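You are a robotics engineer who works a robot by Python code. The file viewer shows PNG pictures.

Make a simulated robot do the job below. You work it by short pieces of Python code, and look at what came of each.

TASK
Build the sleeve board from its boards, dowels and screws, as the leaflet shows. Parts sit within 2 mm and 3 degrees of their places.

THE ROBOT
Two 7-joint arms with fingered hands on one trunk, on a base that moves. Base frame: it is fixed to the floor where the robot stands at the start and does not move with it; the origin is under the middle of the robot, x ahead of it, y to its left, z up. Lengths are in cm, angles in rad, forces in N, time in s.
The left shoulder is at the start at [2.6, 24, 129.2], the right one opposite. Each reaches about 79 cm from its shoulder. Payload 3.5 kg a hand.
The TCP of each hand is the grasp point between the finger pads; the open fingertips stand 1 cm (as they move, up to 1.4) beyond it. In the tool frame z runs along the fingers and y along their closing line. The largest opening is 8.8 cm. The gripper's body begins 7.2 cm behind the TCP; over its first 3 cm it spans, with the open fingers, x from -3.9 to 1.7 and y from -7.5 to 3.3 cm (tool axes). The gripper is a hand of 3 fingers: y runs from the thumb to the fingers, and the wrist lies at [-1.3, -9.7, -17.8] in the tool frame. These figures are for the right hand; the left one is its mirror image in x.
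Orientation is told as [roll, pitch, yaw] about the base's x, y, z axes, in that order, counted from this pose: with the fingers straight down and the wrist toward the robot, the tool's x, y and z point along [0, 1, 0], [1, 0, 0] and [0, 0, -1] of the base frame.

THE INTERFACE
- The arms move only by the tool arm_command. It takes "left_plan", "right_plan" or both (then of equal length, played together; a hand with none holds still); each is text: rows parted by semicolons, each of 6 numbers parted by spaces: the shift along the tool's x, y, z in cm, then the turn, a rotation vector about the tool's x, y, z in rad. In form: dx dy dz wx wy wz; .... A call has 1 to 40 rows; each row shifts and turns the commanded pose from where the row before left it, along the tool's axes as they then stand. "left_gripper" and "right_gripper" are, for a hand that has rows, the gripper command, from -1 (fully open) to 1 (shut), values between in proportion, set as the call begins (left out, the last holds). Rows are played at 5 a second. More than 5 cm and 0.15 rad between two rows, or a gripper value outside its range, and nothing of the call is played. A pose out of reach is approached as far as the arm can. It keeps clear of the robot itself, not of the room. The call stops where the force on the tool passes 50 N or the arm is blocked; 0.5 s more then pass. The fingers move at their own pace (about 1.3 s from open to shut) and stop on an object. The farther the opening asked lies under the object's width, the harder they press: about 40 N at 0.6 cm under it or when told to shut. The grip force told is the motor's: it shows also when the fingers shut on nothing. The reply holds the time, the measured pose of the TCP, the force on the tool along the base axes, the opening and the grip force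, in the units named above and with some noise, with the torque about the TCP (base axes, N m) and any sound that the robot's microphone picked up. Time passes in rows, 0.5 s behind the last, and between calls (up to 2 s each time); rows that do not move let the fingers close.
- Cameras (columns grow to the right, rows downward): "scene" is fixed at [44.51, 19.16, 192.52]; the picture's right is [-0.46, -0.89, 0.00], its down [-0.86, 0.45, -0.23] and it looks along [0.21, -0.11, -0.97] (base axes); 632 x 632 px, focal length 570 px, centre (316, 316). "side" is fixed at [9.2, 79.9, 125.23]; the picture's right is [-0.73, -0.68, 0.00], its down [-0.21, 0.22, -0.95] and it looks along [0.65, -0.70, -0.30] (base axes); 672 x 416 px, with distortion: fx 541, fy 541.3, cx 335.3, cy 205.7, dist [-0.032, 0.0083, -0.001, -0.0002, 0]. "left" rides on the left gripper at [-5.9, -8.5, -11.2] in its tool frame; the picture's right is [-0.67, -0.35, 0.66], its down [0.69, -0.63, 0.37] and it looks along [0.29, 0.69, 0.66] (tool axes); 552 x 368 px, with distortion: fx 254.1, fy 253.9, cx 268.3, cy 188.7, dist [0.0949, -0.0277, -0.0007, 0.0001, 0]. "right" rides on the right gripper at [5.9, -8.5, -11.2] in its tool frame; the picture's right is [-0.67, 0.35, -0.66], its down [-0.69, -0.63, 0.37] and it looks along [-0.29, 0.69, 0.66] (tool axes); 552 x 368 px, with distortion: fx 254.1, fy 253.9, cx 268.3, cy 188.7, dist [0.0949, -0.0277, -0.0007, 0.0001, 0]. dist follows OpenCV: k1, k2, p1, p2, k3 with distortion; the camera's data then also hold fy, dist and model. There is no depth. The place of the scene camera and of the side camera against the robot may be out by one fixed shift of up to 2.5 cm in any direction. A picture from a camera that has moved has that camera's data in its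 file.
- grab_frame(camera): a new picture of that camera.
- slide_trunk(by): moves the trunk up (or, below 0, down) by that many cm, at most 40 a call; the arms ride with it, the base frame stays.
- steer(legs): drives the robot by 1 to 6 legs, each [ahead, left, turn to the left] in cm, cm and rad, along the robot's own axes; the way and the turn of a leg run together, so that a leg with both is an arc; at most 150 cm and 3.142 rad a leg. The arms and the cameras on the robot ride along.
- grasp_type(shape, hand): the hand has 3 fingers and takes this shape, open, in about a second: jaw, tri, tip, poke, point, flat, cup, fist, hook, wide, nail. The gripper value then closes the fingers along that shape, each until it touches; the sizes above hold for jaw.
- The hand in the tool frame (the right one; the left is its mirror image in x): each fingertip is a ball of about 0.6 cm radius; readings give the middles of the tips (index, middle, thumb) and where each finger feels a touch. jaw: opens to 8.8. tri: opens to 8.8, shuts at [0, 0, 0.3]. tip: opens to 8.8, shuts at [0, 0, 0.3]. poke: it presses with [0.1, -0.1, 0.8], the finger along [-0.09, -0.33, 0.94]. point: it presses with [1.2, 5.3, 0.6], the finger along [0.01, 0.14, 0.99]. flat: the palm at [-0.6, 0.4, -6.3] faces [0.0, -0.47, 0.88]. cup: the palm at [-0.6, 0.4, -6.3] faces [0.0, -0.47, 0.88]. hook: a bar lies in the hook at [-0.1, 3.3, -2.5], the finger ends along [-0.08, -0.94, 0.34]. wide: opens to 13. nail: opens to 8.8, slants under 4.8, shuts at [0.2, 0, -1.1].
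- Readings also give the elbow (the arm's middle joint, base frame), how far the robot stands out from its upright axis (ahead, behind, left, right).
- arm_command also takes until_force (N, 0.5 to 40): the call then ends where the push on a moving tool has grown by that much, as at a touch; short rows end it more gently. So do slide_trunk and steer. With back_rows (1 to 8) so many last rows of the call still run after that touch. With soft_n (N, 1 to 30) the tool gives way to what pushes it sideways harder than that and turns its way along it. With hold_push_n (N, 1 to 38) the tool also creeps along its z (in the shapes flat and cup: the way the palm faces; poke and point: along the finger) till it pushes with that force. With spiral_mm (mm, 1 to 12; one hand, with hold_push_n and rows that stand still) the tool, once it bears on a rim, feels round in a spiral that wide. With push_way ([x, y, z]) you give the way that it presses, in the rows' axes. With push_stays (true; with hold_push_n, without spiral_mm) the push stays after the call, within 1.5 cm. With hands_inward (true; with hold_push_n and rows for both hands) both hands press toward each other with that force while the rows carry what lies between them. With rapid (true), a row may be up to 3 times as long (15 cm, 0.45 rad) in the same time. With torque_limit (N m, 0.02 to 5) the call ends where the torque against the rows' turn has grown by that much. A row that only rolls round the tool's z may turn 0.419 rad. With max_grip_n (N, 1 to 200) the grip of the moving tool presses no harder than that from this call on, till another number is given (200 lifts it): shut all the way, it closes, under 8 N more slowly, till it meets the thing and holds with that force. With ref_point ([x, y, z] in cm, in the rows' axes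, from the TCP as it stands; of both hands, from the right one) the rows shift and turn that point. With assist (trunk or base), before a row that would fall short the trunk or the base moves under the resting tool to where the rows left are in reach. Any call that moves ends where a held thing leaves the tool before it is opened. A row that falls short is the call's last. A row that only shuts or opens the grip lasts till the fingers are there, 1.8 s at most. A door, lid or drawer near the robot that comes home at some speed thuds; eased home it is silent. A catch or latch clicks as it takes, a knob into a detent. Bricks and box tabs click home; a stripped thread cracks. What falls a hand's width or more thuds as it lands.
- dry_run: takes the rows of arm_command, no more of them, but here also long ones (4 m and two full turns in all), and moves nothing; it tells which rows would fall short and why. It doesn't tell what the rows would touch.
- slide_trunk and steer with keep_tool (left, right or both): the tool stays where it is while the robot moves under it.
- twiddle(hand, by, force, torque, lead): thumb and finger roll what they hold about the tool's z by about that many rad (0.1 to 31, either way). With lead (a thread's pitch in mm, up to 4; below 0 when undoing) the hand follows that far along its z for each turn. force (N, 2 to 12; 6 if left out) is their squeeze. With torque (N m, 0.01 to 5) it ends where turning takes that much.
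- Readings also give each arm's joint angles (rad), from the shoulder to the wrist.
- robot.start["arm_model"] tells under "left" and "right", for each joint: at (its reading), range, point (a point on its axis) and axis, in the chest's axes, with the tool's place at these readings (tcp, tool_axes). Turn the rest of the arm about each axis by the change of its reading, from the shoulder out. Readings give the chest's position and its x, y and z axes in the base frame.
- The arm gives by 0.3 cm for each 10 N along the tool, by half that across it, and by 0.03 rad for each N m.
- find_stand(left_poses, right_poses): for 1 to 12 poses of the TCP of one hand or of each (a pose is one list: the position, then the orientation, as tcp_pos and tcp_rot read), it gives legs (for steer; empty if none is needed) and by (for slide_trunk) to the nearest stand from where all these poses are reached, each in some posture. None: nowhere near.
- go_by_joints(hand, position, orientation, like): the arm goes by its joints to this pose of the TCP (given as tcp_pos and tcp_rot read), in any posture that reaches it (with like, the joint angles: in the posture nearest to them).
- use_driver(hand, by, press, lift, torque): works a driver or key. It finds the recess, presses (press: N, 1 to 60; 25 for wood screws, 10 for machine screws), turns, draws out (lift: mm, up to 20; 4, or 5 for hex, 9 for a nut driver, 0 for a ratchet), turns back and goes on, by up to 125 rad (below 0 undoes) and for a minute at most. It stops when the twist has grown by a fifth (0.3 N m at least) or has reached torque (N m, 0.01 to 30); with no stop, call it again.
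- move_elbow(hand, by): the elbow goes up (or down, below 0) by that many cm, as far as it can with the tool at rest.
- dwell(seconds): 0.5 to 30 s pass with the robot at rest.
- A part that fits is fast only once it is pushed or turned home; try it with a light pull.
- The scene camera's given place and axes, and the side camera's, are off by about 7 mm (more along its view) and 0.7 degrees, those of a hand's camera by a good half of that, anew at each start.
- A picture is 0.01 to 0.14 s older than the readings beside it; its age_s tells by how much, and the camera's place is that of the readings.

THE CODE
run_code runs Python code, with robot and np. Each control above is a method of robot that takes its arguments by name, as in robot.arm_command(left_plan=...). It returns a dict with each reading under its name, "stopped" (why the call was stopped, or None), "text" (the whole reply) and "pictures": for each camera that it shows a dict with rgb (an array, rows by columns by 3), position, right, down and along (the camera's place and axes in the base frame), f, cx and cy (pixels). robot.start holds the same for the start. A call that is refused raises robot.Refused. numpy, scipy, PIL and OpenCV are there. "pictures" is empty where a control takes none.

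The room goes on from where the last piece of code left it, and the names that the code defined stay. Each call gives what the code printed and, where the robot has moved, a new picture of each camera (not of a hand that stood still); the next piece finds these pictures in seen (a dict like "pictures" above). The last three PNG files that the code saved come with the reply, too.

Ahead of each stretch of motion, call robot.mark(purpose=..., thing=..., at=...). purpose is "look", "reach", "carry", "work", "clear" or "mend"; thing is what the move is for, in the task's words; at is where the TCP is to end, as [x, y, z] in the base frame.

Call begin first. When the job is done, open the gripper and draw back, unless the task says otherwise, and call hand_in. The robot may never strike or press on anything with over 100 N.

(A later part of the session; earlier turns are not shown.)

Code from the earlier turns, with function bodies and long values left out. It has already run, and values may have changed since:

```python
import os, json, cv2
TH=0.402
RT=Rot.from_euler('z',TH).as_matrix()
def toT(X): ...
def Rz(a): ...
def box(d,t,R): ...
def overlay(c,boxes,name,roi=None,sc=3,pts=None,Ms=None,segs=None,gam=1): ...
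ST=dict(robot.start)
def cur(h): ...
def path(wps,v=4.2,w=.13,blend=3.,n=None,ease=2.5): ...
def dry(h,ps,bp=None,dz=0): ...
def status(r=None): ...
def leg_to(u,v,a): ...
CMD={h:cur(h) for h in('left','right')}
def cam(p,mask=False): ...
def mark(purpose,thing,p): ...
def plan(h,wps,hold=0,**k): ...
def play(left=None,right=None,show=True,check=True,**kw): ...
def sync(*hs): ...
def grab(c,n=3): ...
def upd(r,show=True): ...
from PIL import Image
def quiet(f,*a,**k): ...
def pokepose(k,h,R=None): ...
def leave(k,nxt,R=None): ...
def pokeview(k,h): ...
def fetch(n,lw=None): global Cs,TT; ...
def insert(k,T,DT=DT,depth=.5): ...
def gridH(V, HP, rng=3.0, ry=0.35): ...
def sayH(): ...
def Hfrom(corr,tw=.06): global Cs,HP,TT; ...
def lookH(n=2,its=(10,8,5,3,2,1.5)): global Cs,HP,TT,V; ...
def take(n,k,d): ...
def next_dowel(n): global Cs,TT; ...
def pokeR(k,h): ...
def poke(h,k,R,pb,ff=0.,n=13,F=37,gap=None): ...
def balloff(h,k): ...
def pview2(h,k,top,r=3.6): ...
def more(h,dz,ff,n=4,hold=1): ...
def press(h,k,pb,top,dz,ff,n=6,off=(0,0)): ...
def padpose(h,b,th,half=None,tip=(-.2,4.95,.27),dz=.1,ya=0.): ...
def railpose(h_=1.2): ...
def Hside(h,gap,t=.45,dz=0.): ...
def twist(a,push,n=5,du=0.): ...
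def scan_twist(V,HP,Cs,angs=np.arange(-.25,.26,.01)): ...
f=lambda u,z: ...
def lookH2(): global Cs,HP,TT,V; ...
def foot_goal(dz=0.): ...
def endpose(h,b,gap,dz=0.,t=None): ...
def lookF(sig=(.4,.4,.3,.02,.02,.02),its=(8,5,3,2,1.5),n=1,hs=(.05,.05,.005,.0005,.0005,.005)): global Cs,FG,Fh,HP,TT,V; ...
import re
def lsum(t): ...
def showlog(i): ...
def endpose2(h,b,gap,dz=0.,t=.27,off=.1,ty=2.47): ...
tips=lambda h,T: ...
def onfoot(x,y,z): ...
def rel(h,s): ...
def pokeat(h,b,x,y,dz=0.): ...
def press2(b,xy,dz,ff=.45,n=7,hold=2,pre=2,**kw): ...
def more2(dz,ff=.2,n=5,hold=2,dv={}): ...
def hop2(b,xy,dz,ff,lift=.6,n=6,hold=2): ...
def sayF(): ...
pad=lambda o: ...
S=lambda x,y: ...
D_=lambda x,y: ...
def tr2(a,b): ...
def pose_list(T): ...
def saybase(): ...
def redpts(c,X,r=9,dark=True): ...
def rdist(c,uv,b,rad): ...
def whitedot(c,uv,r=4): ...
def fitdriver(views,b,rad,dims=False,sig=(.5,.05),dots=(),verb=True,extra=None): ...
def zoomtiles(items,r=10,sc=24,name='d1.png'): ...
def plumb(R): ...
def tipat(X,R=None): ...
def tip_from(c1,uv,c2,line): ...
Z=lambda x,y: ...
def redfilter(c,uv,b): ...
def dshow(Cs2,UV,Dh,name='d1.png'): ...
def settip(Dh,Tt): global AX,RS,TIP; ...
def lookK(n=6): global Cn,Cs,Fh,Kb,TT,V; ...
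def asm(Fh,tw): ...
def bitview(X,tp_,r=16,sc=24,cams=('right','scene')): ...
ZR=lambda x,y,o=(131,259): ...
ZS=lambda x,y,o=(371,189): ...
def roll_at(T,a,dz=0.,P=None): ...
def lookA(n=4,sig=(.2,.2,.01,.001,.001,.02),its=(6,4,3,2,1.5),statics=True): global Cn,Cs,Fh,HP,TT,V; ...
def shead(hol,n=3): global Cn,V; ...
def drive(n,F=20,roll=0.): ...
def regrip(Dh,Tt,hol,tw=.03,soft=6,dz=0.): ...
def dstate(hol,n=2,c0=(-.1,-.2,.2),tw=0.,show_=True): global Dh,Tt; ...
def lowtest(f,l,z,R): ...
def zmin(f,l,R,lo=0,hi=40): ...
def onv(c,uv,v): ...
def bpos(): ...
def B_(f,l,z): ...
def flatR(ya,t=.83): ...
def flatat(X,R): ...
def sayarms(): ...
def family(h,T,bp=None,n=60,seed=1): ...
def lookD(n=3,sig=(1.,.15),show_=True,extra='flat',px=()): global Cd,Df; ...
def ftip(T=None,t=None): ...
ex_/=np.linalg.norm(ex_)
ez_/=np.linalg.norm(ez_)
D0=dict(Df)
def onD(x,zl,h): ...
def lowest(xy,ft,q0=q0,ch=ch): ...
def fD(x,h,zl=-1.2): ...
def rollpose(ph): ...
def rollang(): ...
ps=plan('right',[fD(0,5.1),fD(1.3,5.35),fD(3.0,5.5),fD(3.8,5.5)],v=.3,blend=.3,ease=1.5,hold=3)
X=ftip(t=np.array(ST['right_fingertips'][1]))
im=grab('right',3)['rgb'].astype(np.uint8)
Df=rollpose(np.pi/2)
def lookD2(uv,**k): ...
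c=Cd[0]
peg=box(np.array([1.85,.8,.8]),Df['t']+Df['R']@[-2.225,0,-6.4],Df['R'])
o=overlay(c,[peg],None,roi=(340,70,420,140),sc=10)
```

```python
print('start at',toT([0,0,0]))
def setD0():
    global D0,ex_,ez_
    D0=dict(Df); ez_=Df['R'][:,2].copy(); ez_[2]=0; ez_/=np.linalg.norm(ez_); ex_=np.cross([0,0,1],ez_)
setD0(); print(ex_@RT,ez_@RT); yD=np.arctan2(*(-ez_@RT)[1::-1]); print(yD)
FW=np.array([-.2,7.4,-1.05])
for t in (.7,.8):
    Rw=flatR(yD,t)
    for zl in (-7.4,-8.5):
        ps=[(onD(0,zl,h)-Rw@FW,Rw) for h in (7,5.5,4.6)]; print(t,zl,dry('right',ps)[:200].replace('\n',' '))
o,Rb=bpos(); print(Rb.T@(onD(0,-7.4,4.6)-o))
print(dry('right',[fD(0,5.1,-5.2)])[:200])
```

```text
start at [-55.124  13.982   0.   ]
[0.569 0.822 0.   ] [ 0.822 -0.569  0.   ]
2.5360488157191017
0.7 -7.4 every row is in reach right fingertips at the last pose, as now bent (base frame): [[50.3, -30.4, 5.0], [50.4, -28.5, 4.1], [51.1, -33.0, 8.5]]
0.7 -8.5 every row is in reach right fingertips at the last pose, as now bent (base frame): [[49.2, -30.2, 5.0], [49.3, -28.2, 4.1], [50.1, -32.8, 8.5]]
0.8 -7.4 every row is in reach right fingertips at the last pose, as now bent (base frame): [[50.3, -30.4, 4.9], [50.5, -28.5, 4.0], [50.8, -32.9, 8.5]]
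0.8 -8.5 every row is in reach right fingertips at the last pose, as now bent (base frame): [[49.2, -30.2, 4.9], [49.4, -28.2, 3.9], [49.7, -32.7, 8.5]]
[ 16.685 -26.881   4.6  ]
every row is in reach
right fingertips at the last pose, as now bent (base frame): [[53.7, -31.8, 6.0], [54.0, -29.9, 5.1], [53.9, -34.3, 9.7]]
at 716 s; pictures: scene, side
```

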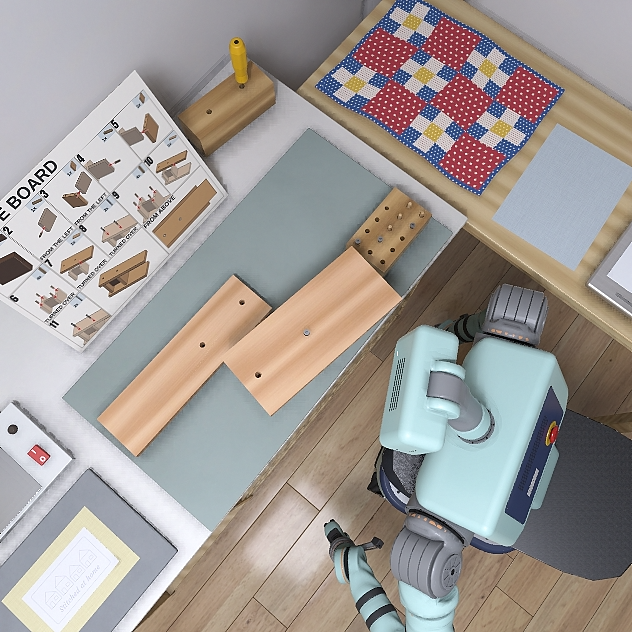

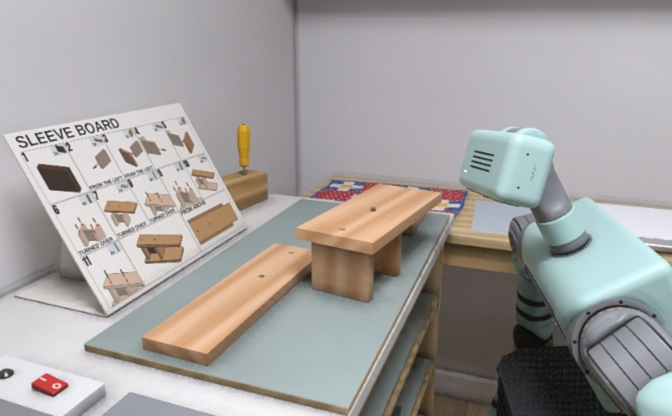

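```python
FT=np.array(ST['right_fingertips'][1],float); R2=flatR(yD,.9)
def fin(): 
    X=ftip(t=np.array(ST['right_fingertips'][1])); print('middle',np.round([(X-D0['t'])@ex_,(X-D0['t'])@ez_,X[2]],2),ST['right_fingertips'],ST.get('right_mean force'))
def zoomR(x0=200,y0=0,x1=552,y1=290,s=3.2):
    im=grab('right',3)['rgb'].astype(np.uint8); Image.fromarray(cv2.resize(im[y0:y1,x0:x1],None,fx=s,fy=s,interpolation=cv2.INTER_CUBIC)).save('a.png')
mark('mend','hook the electric driver by its bar',fD(0,5.3,-5.4)[0])
r=play(right=plan('right',[fD(0,5.45,-3),fD(0,5.3,-4.6),fD(0,5.3,-5.5)],v=.6,blend=.5,ease=1.5,hold=3),max_grip_n=40,until_force=12)
fin(); zoomR()
```

```text
L [-24.05   26.166  33.56 ] dcmd [ 0.046 -0.02   0.01 ] [ 0.     0.002 -0.001] F [0.2 0.1 0.1] M [0.02 0.04 0.01] w 0.0 0.0
R [-12.366 -39.207  11.23 ] dcmd [-0.075 -0.143 -0.116] [0.    0.002 0.006] F [ 0.6 -1.   0.7] M [ 0.04 -0.02  0.02] w 0.02 0.1
  > right joints allow a turn about the tool's z of: [0.175, -0.524]
  > stops so far: 1, the hardest at 77 N
middle [-0.23 -5.34  5.43] [[1.01, 8.01, -2.02], [-0.95, 8.74, -1.66], [3.41, 4.79, -3.96]] [-0.07, -0.01, 0.11]
at 719 s; pictures: scene, right, side, a.png
```

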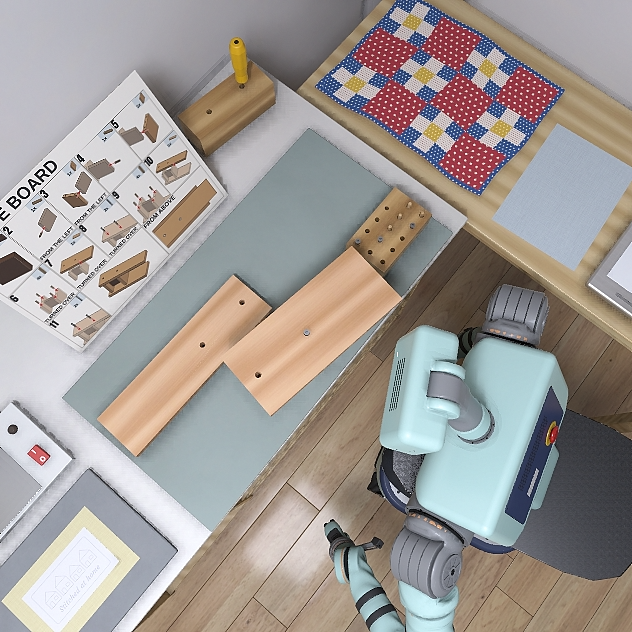

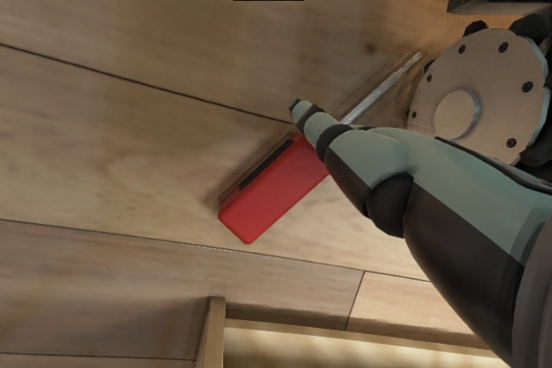

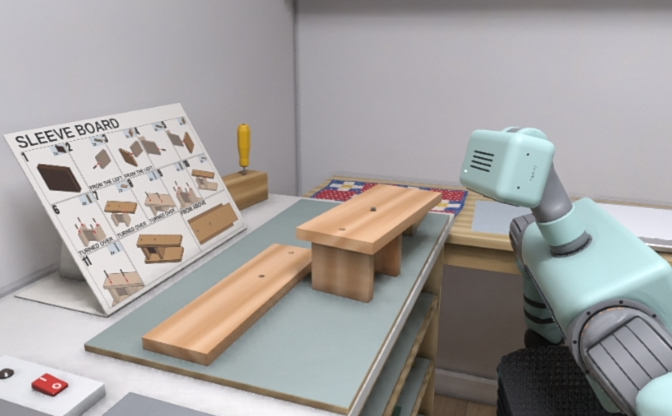

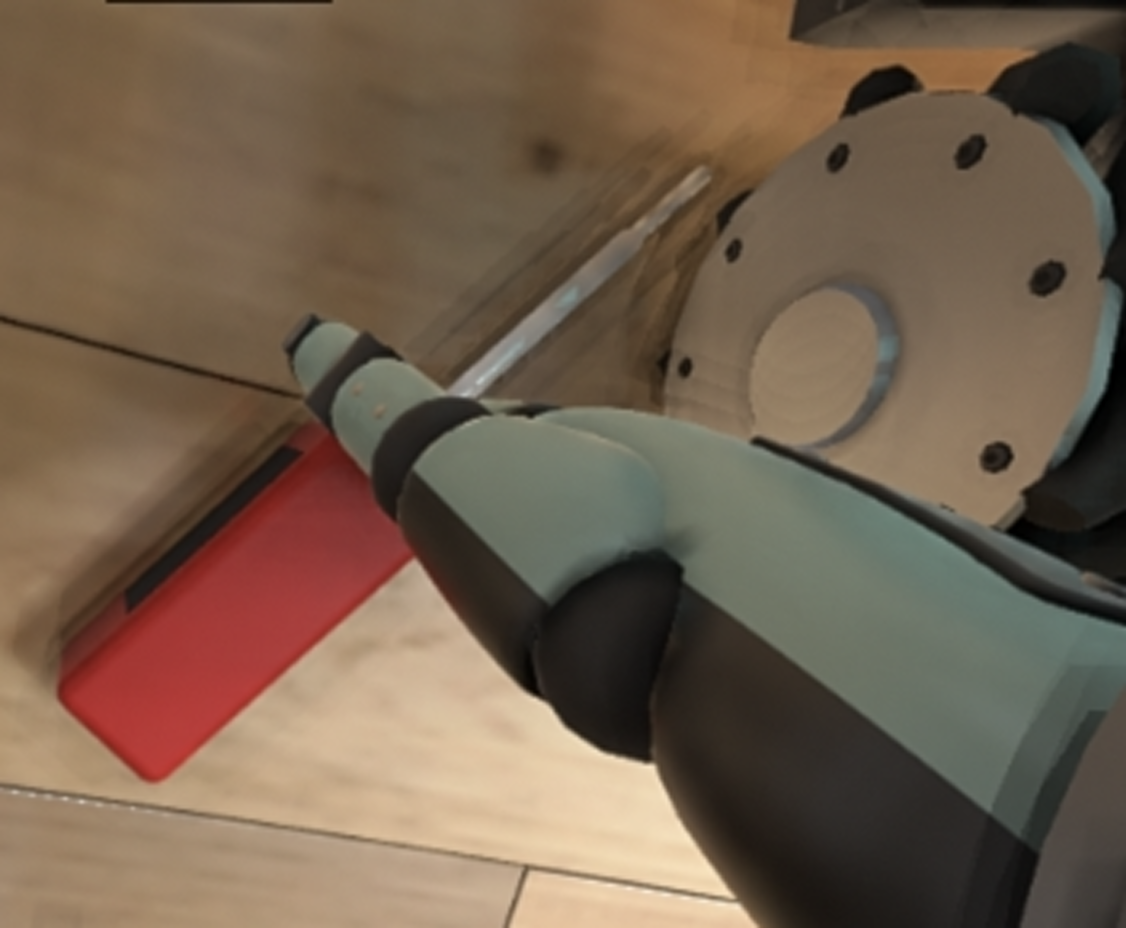

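```python
p,R=CMD['right']
r=play(right=plan('right',[(p+ex_*.2+[0,0,-.3],R),(p+ex_*.2-ez_*.6+[0,0,-.3],R)],v=.3,blend=.1,ease=1,hold=4),until_force=12)
fin(); lookD2((421.5,54.5),sig=(.6,.1),show_=False); zoomR()
```

```text
L [-24.059  26.17   33.56 ] dcmd [ 0.037 -0.016  0.01 ] [ 0.     0.002 -0.001] F [-0.6  1.   0. ] M [ 0.02  0.01 -0.01] w 0.0 0.0
R [-12.602 -38.716  11.   ] dcmd [ 0.068 -0.157 -0.046] [-0.003 -0.002 -0.002] F [ 0.8 -1.2  1.1] M [-0.05 -0.04 -0.03] w 0.02 0.1
  > right_touch: [-, [-1.28, 9.24, -2.17], -]
  > right joints allow a turn about the tool's z of: [0.175, -0.349]
  > stops so far: 1, the hardest at 77 N
middle [ 0.09 -5.92  5.11] [[1.01, 8.01, -2.02], [-0.95, 8.87, -1.74], [3.41, 4.79, -3.96]] [1.78, -0.8, 0.58]
centre [-13.355 -37.133   1.811] axis [ 0.807 -0.59   0.006] up [-1.    -0.001] tip [-26.713 -27.362   1.707] back [ -8.997 -40.321   1.845]
middle finger on driver [-3.334 -0.062 -5.317] index [-4.181 -2.013 -4.952]
at 721 s; pictures: scene, right, side, a.png
```

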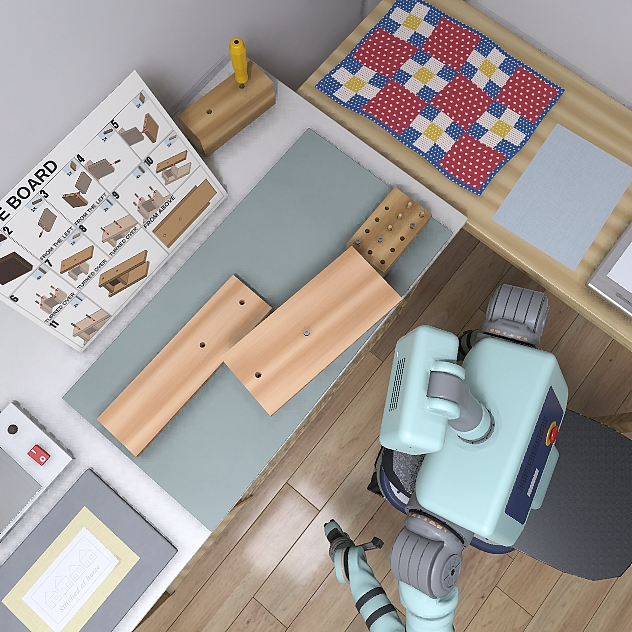

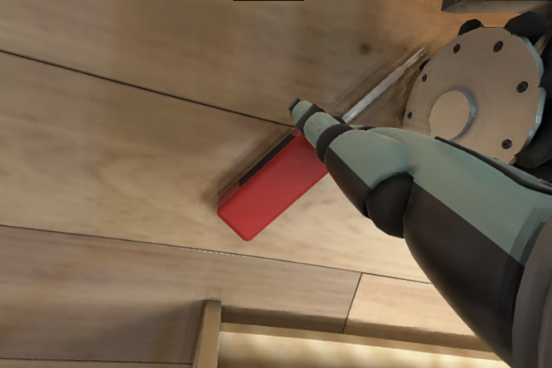

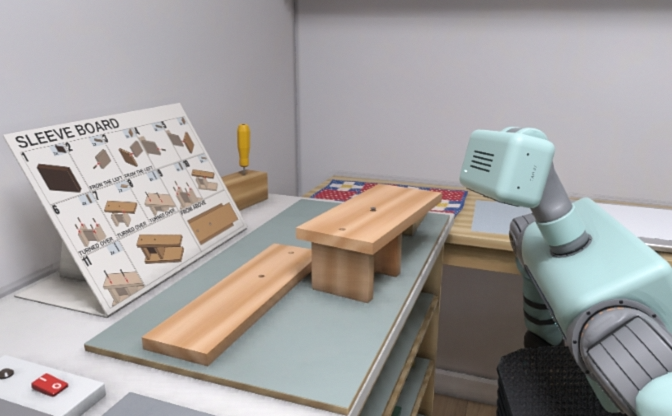

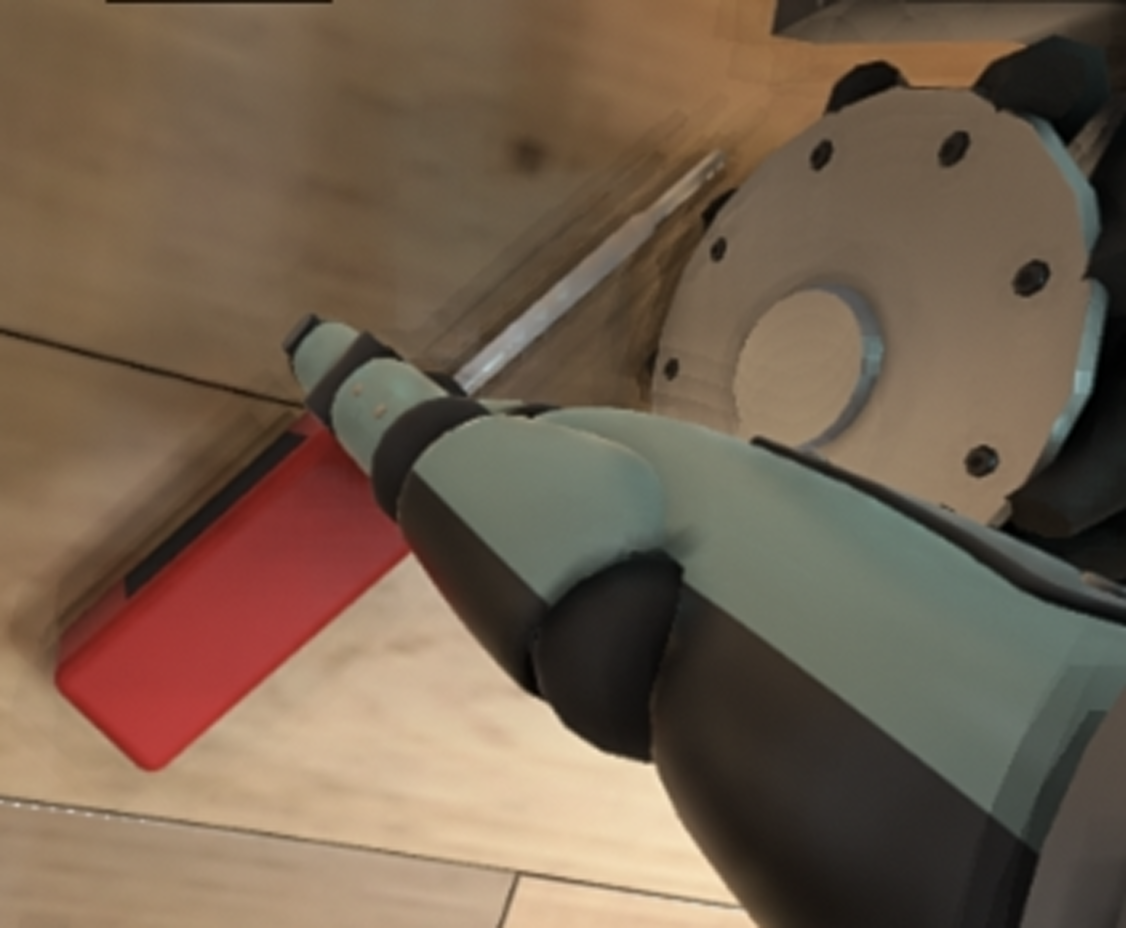

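```python
x_,y_,a_=ST['robot x, y, heading']; b0=toT(np.array([x_,y_,0])); d_=14*np.array([np.cos(np.radians(154)),np.sin(np.radians(154))])
mark('mend','draw the electric driver out of the corner',cur('right')[0]+RT@np.r_[d_,0])
r=robot.steer(legs=[leg_to(b0[0]+d_[0],b0[1]+d_[1],a_-TH)],until_force=10); upd(r,False); sync(); status(r); saybase(); fin(); zoomR()
```

```text
L [-36.426  32.123  33.62 ] dcmd [0. 0. 0.] [0. 0. 0.] F [ 1.3 -0.1 -0.2] M [ 0.    0.   -0.03] w 0.0 0.1
R [-25.281 -32.576  10.89 ] dcmd [0. 0. 0.] [0. 0. 0.] F [ 0.9 -1.5 -0.9] M [-0.1  -0.1  -0.02] w 0.02 0.1
  > right_touch: [-, [-1.18, 9.5, -2.77], -]
  > stops so far: 1, the hardest at 77 N
base [-54.542  -5.02 ] 0.24 [0.0, 45.4]
middle [ -2.11 -20.25   5.15] [[1.01, 8.01, -2.02], [-0.88, 9.01, -2.15], [3.41, 4.79, -3.96]] None
at 725 s; pictures: scene, right, left, side, a.png
```

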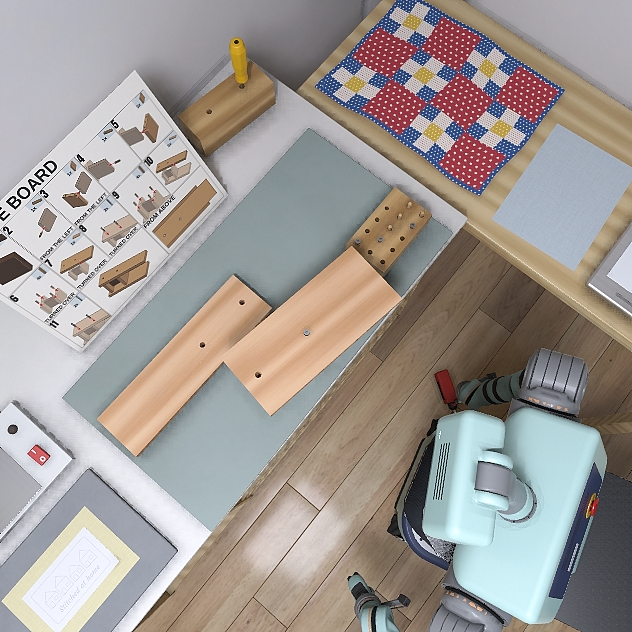

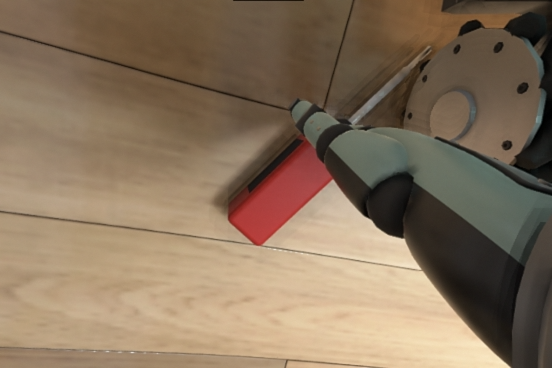

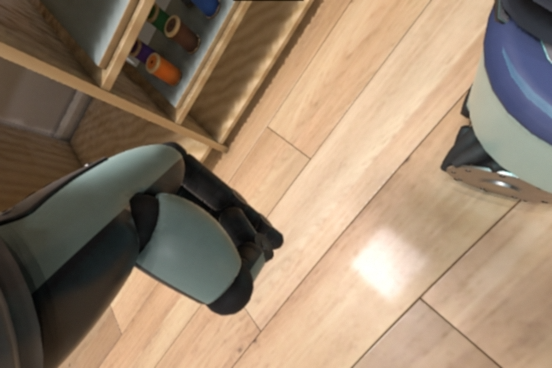

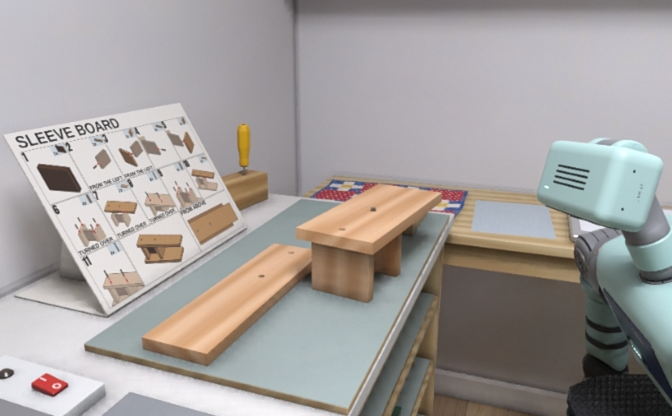

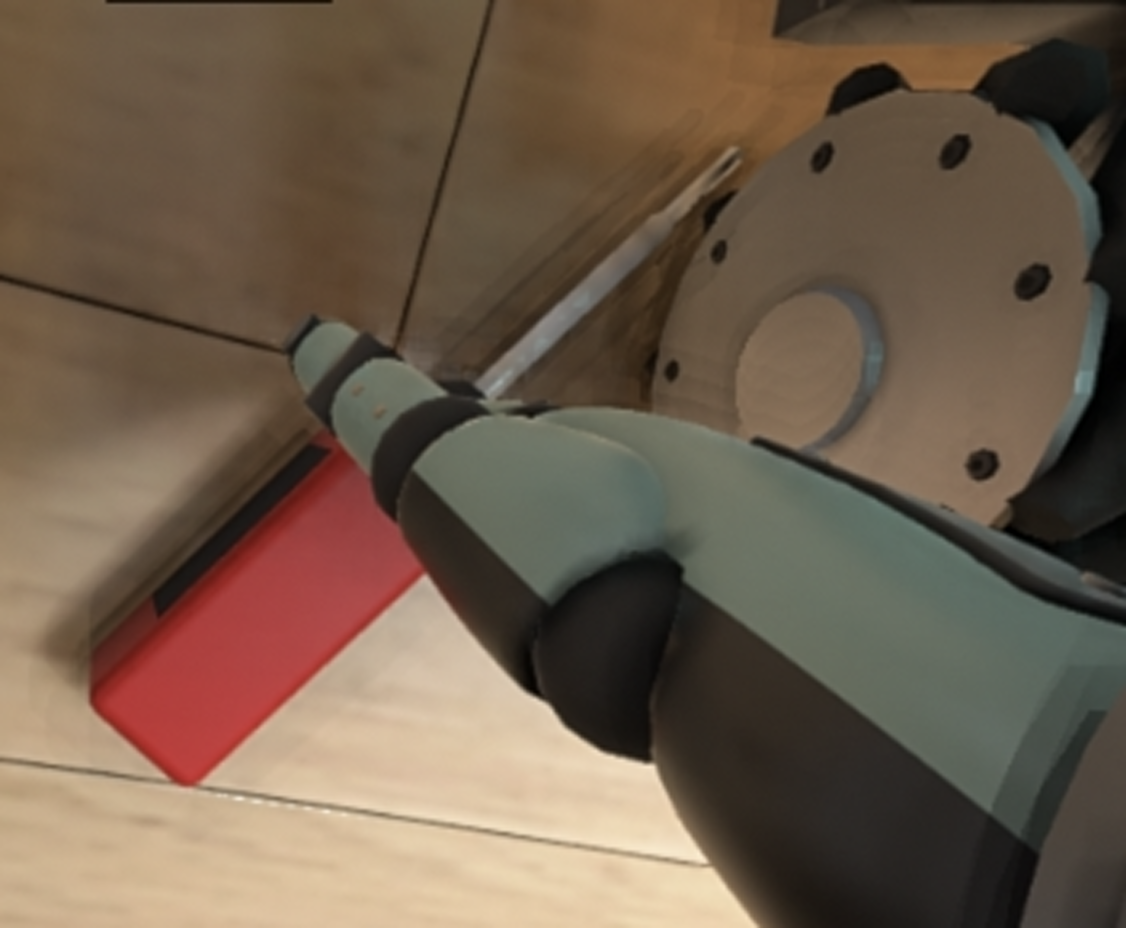

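```python
Df=box(Df['d'],Df['t']+RT@np.r_[-12.68,6.14,0]*[1,1,0]+[0,0,2.15-Df['t'][2]],D0['R'])
lookD2((431.5,46.5),sig=(.8,.1),show_=False); setD0(); yD=np.arctan2(*(-ez_@RT)[1::-1]); print(yD)
p,R=CMD['right']; Rw=flatR(yD,.8); Tw=(onD(0,-8.6,7.)-Rw@FW,Rw)
mark('mend','get in front of the bar of the electric driver',Tw[0])
r=play(right=plan('right',[(p+ez_*.3+[0,0,1.3],R),Tw],v=1.2,w=.05,blend=.8,ease=1.5))
r=robot.grasp_type(shape='wide',hand='right'); upd(r,False); status(r); print(ST['right_fingertips'])
zoomR(150,0,552,368,2.8)
```

```text
centre [-26.092 -30.144   2.205] axis [ 0.83  -0.558  0.001] up [-1.    -0.001] tip [-39.823 -20.904   2.19 ] back [-21.612 -33.159   2.209]
middle finger on driver [-2.953 -0.55  -5.221] index [-3.657 -2.454 -4.536]
2.5492632586091606
L [-36.426  32.123  33.62 ] dcmd [0. 0. 0.] [0. 0. 0.] F [-0.4  0.1  0.8] M [ 0.03 -0.01  0.  ] w 0.0 0.1
R [-28.46  -28.833  11.56 ] dcmd [-0.024 -0.026 -0.017] [-0.001 -0.003 -0.002] F [-0.2 -0.1  1.1] M [0.   0.01 0.  ] w 0.02 0.0
  > right joints allow a turn about the tool's z of: [0.175, 0.0]
  > stops so far: 1, the hardest at 77 N
L [-36.435  32.127  33.62 ] dcmd [-0.009  0.004  0.   ] [0. 0. 0.] F [-0.2 -0.6 -0.3] M [0.   0.01 0.  ] w 0.0 0.0
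R [-28.436 -28.854  11.56 ] dcmd [ 0.    -0.047 -0.017] [-0.001 -0.003 -0.002] F [ 0.3  0.6 -0.7] M [ 0.01 -0.    0.01] w 10.81 0.1
  > stops so far: 1, the hardest at 77 N
[[0.51, 7.19, -1.3], [-0.92, 7.21, -1.12], [0.97, -6.1, -0.62]]
at 728 s; pictures: scene, right, side, a.png
```

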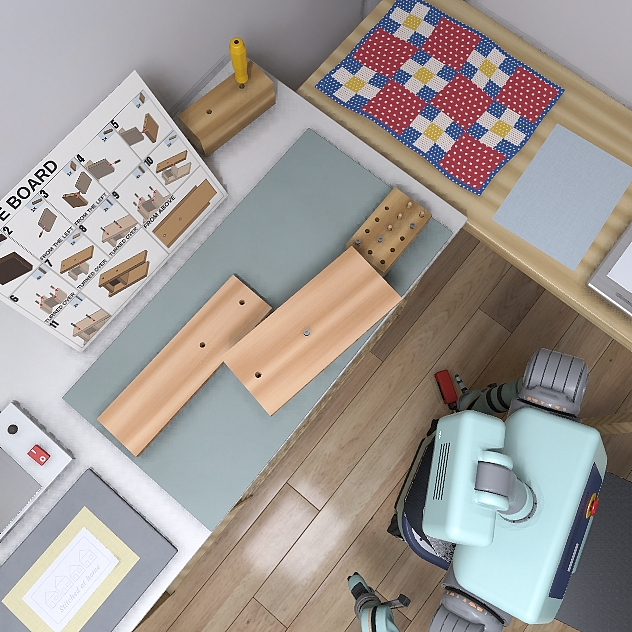

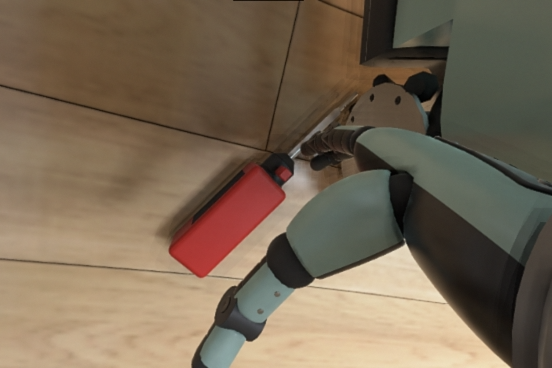

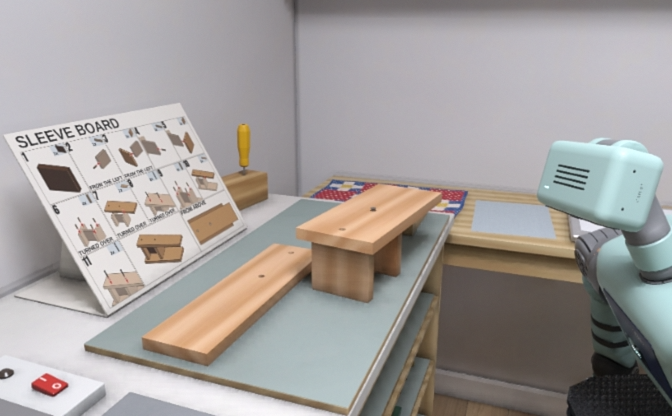

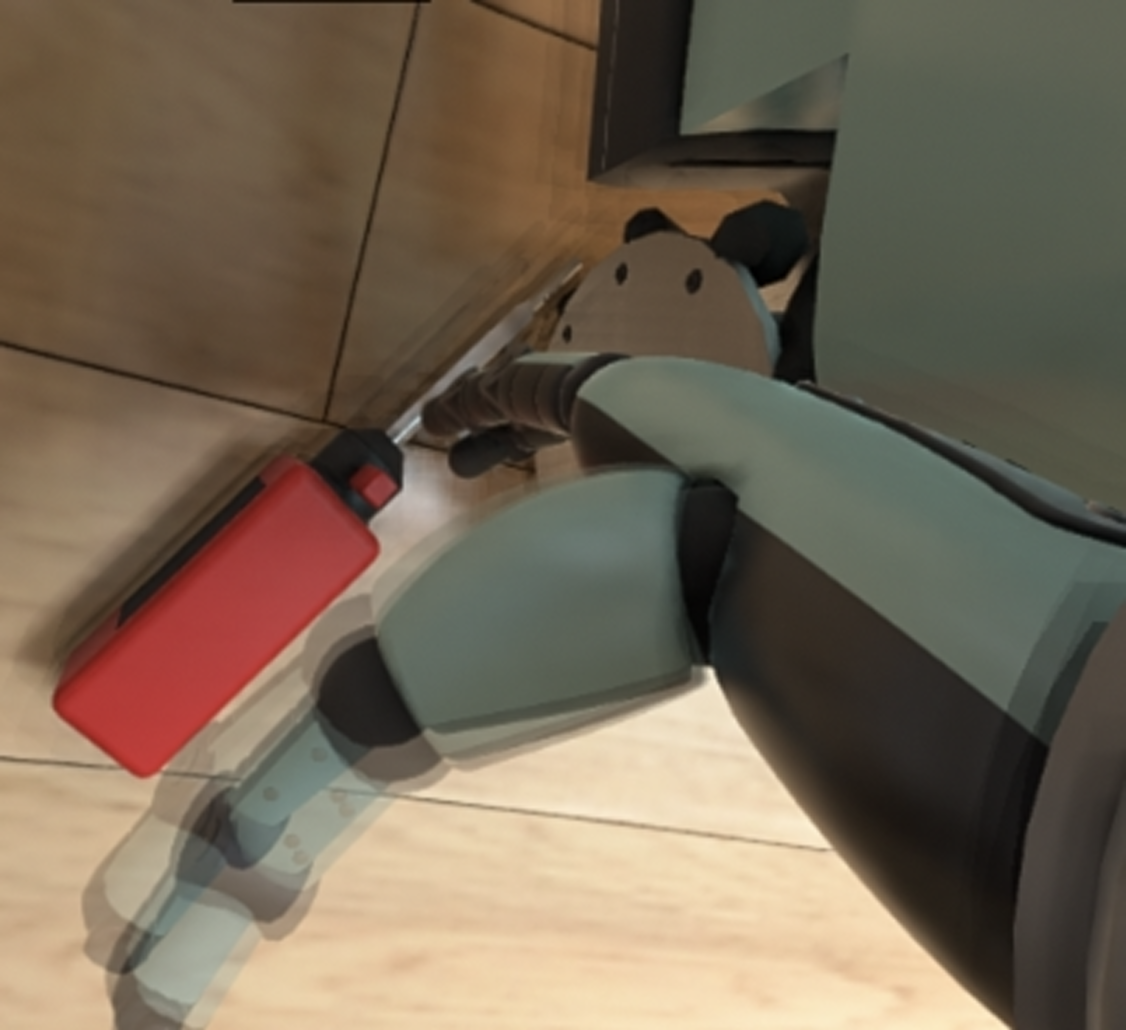

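```python
lookD2((357,95),sig=(.5,.05),show_=True); setD0(); yD=np.arctan2(*(-ez_@RT)[1::-1]); print(yD)
c=Cd[0]; ft=np.array(ST['right_fingertips']); FW=ft[:2].mean(0); print(FW)
peg=box(np.array([1.7,.7,.8]),Df['t']+Df['R']@[-2.2,0,-6.33],Df['R'])
o=overlay(c,[peg],None,roi=(255,115,355,195),sc=10,pts=tips('right',cur('right'))[:2]); Image.fromarray(o).save('a.png')
def wD(zl,h,t=.8,x=0): Rw=flatR(yD,t); return onD(x,zl,h)-Rw@FW,Rw
for t in (.7,.75,.8,.85,.9):
    o=[]
    for h in (4.6,4.4,4.2,4.0,3.6):
        tx=dry('right',[wD(-8,h_,t) for h_ in (6.5,5.5,5,h)]+[wD(-7.2,h,t)]); m=re.search(r'short by ([\d.]+) cm and ([\d.]+)',tx); o.append(m.groups() if m else 'ok')
    print(t,o)
sayarms()
```

```text
centre [-26.004 -30.149   2.006] axis [ 0.823 -0.567  0.003] up [-1. -0.] tip [-39.631 -20.758   1.948] back [-21.558 -33.214   2.024]
middle finger on driver [-5.176  0.553 -8.542] index [-5.314 -0.879 -8.643]
2.538147337760225
[-0.205  7.2   -1.21 ]
0.7 ['ok', 'ok', 'ok', 'ok', 'ok']
0.75 ['ok', 'ok', 'ok', 'ok', 'ok']
0.8 ['ok', 'ok', 'ok', 'ok', 'ok']
0.85 [('0.4', '0.0'), ('0.6', '0.0'), ('0.8', '0.0'), ('1.0', '0.0'), ('1.4', '0.0')]
0.9 [('0.9', '0.0'), ('0.9', '0.0'), ('0.9', '0.0'), ('0.9', '0.0'), ('0.9', '0.0')]
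left [-0.2   0.86 -0.3   2.05  0.56 -0.81  0.44] elbow [-62.  40.  71.]
right [ 0.18  0.28 -0.59  0.92 -0.2  -0.56 -1.16] elbow [-39. -33.  58.]
chest [-41.958  -2.231  88.32 ] pitch 0.541 [0.0, 45.4] [36.8, 26.2, 54.1, 37.8]
at 728 s; pictures: scene, side, d1.png, a.png
```

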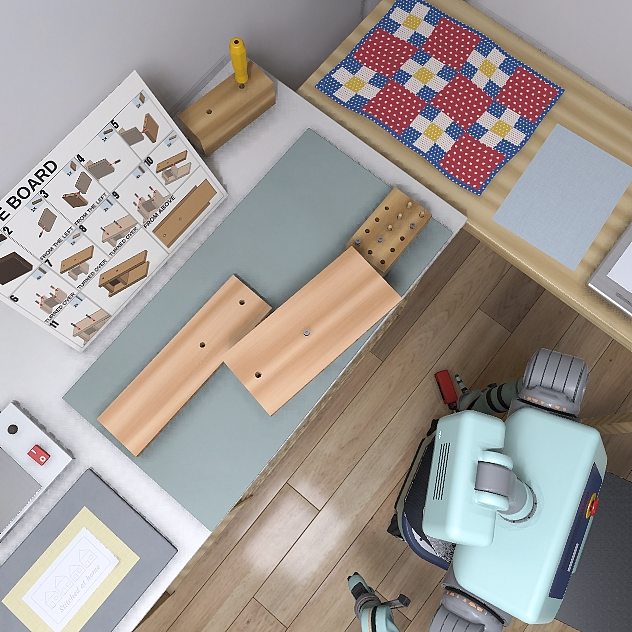

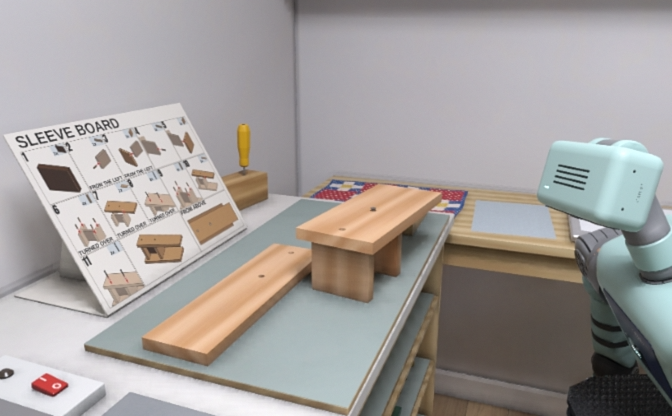

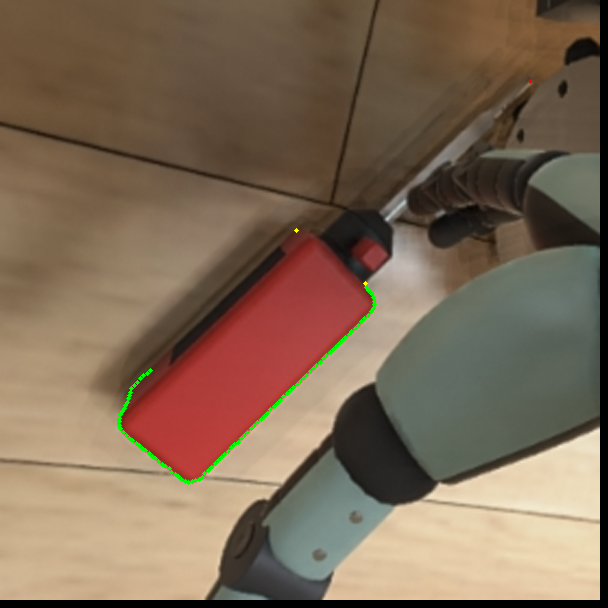

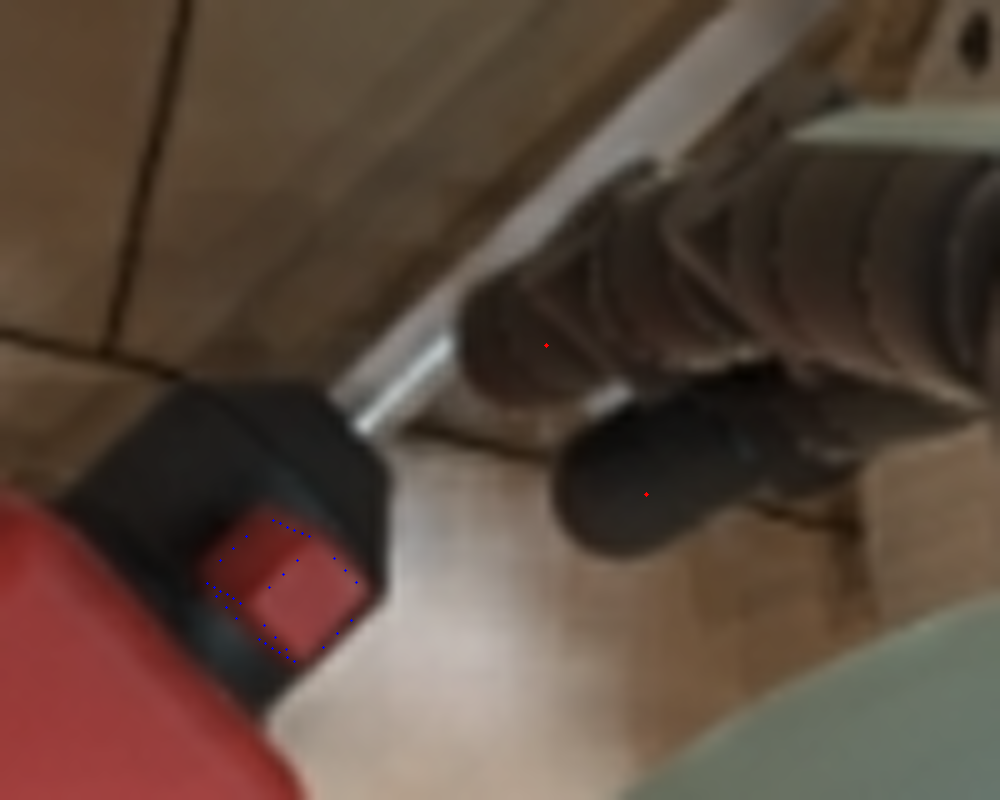

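```python
def arcp(th,s,t=.75,h0=3.98,L=12.2):
    h=h0-.45*th; return wD(4.82+s+.58*th-L*np.cos(th)+h*np.sin(th),.58+L*np.sin(th)+h*np.cos(th),t)
sl=lambda th:.35+1.1*min(th/.35,1)
ps=plan('right',[wD(-8.2,5.2,.75),wD(-7.9,4.55,.75),arcp(0,.35)],v=.6,w=.03,blend=.3,ease=1.2)
ps+=[arcp(th,sl(th)) for th in (.025,.08,.16,.25,.34,.43,.51,.57,.6)]; ps+=[ps[-1]]*3
mark('mend','tilt the electric driver up by its bar',ps[-1][0])
r=play(right=ps); print(ST['right_fingertips'],ST.get('right_mean force')); sayarms()
zoomR(130,0,552,368,2.7)
```

```text
L [-36.429  32.113  33.63 ] dcmd [-0.004 -0.009  0.01 ] [0. 0. 0.] F [ 0.3 -0.4  0.6] M [0.02 0.02 0.01] w 0.0 0.0
R [-22.257 -33.003  14.48 ] dcmd [-0.037  0.003 -0.073] [-0.002 -0.001 -0.005] F [-0.3  0.5 -0.4] M [-0.02  0.01  0.03] w 12.95 0.0
  > right joints allow a turn about the tool's z of: [1.571, -1.047]
  > stops so far: 1, the hardest at 77 N
[[0.45, 7.15, -1.17], [-0.92, 7.11, -1.1], [-0.08, -7.09, -1.29]] [-0.15, 0.23, 0.03]
left [-0.2   0.86 -0.3   2.05  0.56 -0.81  0.44] elbow [-62.  40.  71.]
right [ 0.23  0.53 -0.68  1.13  0.27 -0.67 -1.32] elbow [-35. -39.  60.]
chest [-41.947  -2.258  88.32 ] pitch 0.541 [0.0, 45.4] [36.9, 26.2, 54.1, 44.8]
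at 732 s; pictures: scene, right, side, a.png
```

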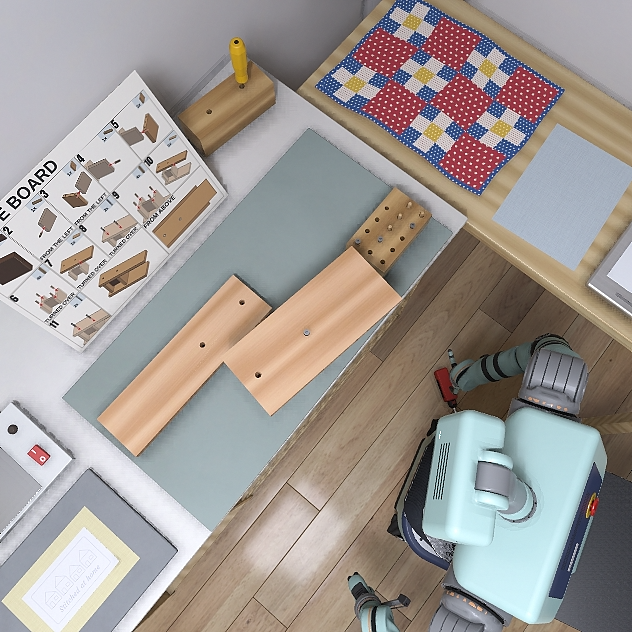

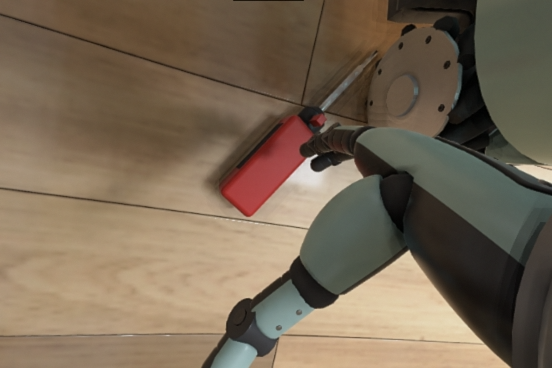

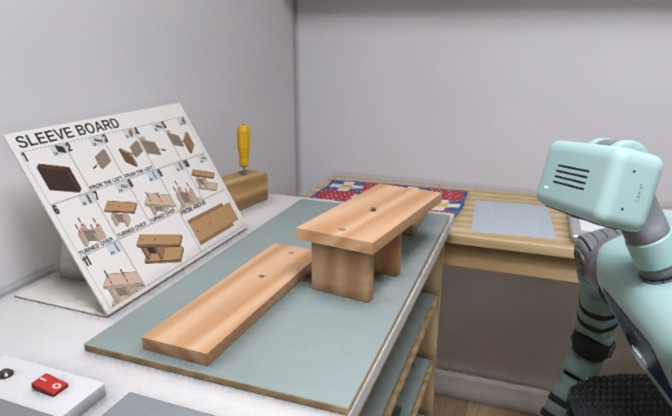

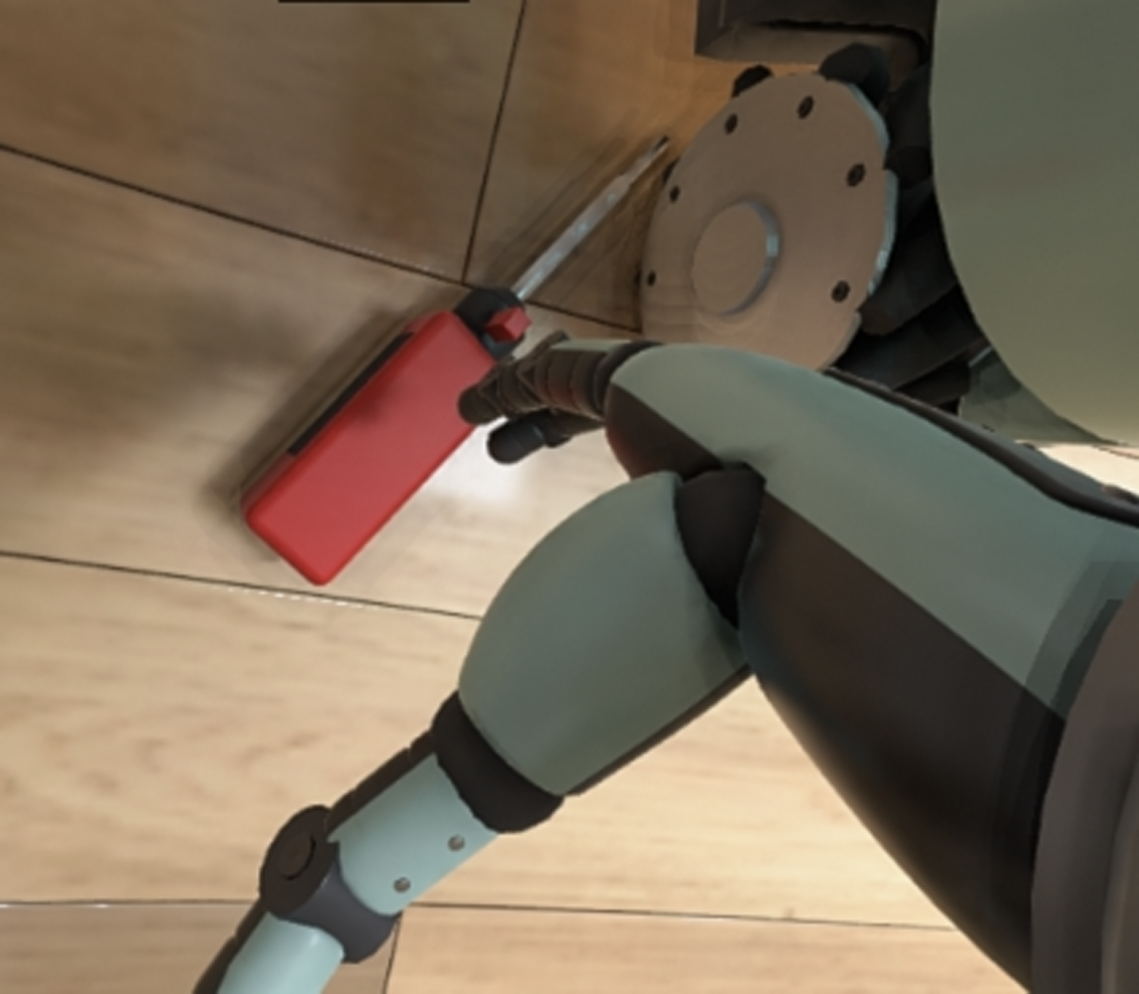

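```python
lookD2((377.5,51),sig=(.8,.08)); print('slid',(Df['t']-D0['t'])@np.c_[ex_,ez_],'yaw',np.arctan2(Df['R'][:,2]@ex_,Df['R'][:,2]@ez_))
for T in ps: X=T[0]+T[1]@FW; print(np.round([(X-D0['t'])@ez_,X[2]],2),end='')
```

```text
centre [-25.61  -30.628   2.124] axis [ 0.834 -0.551 -0.005] up [-1.     0.001] tip [-39.416 -21.502   2.203] back [-21.106 -33.606   2.099]
middle finger on driver [-8.292  0.935 -1.853] index [-8.318 -0.433 -1.963]
slid [-0.171  0.596] yaw 0.01935295321908263
[-8.61  7.05][-8.5   6.57][-8.39  6.07][-8.29  5.58][-8.14  5.08][-7.84  4.6 ][-7.27  4.56][-7.03  4.56][-6.83  4.85][-6.38  5.49][-5.66  6.38][-4.76  7.35][-3.79  8.26][-2.99  9.11][-2.25  9.81][-1.66 10.3 ][-1.36 10.53][-1.36 10.53][-1.36 10.53][-1.36 10.53]
at 732 s; pictures: d1.png
```

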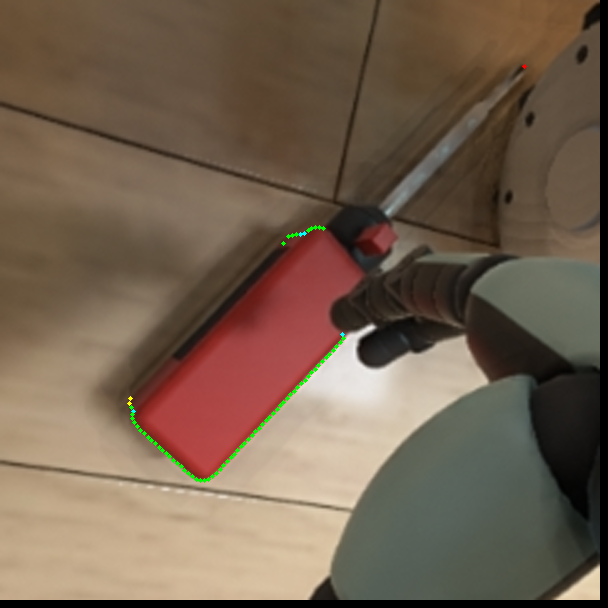

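```python
setD0(); yD=np.arctan2(*(-ez_@RT)[1::-1]); FW=np.array(ST['right_fingertips'])[:2].mean(0); print(FW)
def fin2():
    P=tips('right',cur('right'))[:2]; F=np.array(ST.get('right_mean force',[0,0,0]),float)
    print('tips',np.round(np.c_[(P-D0['t'])@ex_,(P-D0['t'])@ez_,P[:,2]],2).tolist(),'F x,back,up',np.round([F@ex_,F@ez_,F[2]],2),ST['right_fingertips'][:2])
mark('mend','tilt the electric driver up by its bar',wD(-7,4.4,.75)[0])
ps=plan('right',[wD(-8.2,7,.75),wD(-8.1,4.4,.75)],v=1.4,w=.03,blend=1.,ease=2); ps+=path([ps[-1],wD(-7.05,4.35,.75)],v=.35,ease=1); ps+=[ps[-1]]*5
r=play(right=ps); fin2(); zoomR(255,115,375,205,9)
c1=dict(cam(grab('right',4)))
```

```text
[-0.235  7.13  -1.135]
L [-36.426  32.123  33.62 ] dcmd [0. 0. 0.] [0. 0. 0.] F [-0.2 -0.4  0.4] M [-0.   -0.01  0.  ] w 0.0 0.2
R [-26.616 -30.324   8.37 ] dcmd [ 0.007 -0.084 -0.01 ] [ 0.001 -0.002  0.005] F [-1.   0.3 -0.9] M [0.04 0.03 0.02] w 12.97 0.0
  > right_touch: [-, [-0.85, 6.85, -0.88], -]
  > right joints allow a turn about the tool's z of: [0.524, -0.349]
  > stops so far: 1, the hardest at 77 N
tips [[-0.77, -7.03, 4.35], [0.54, -7.08, 4.32]] F x,back,up [ 0.36 -1.76 -0.34] [[0.45, 7.15, -1.17], [-0.86, 7.2, -1.18]]
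at 736 s; pictures: scene, right, side, a.png
```

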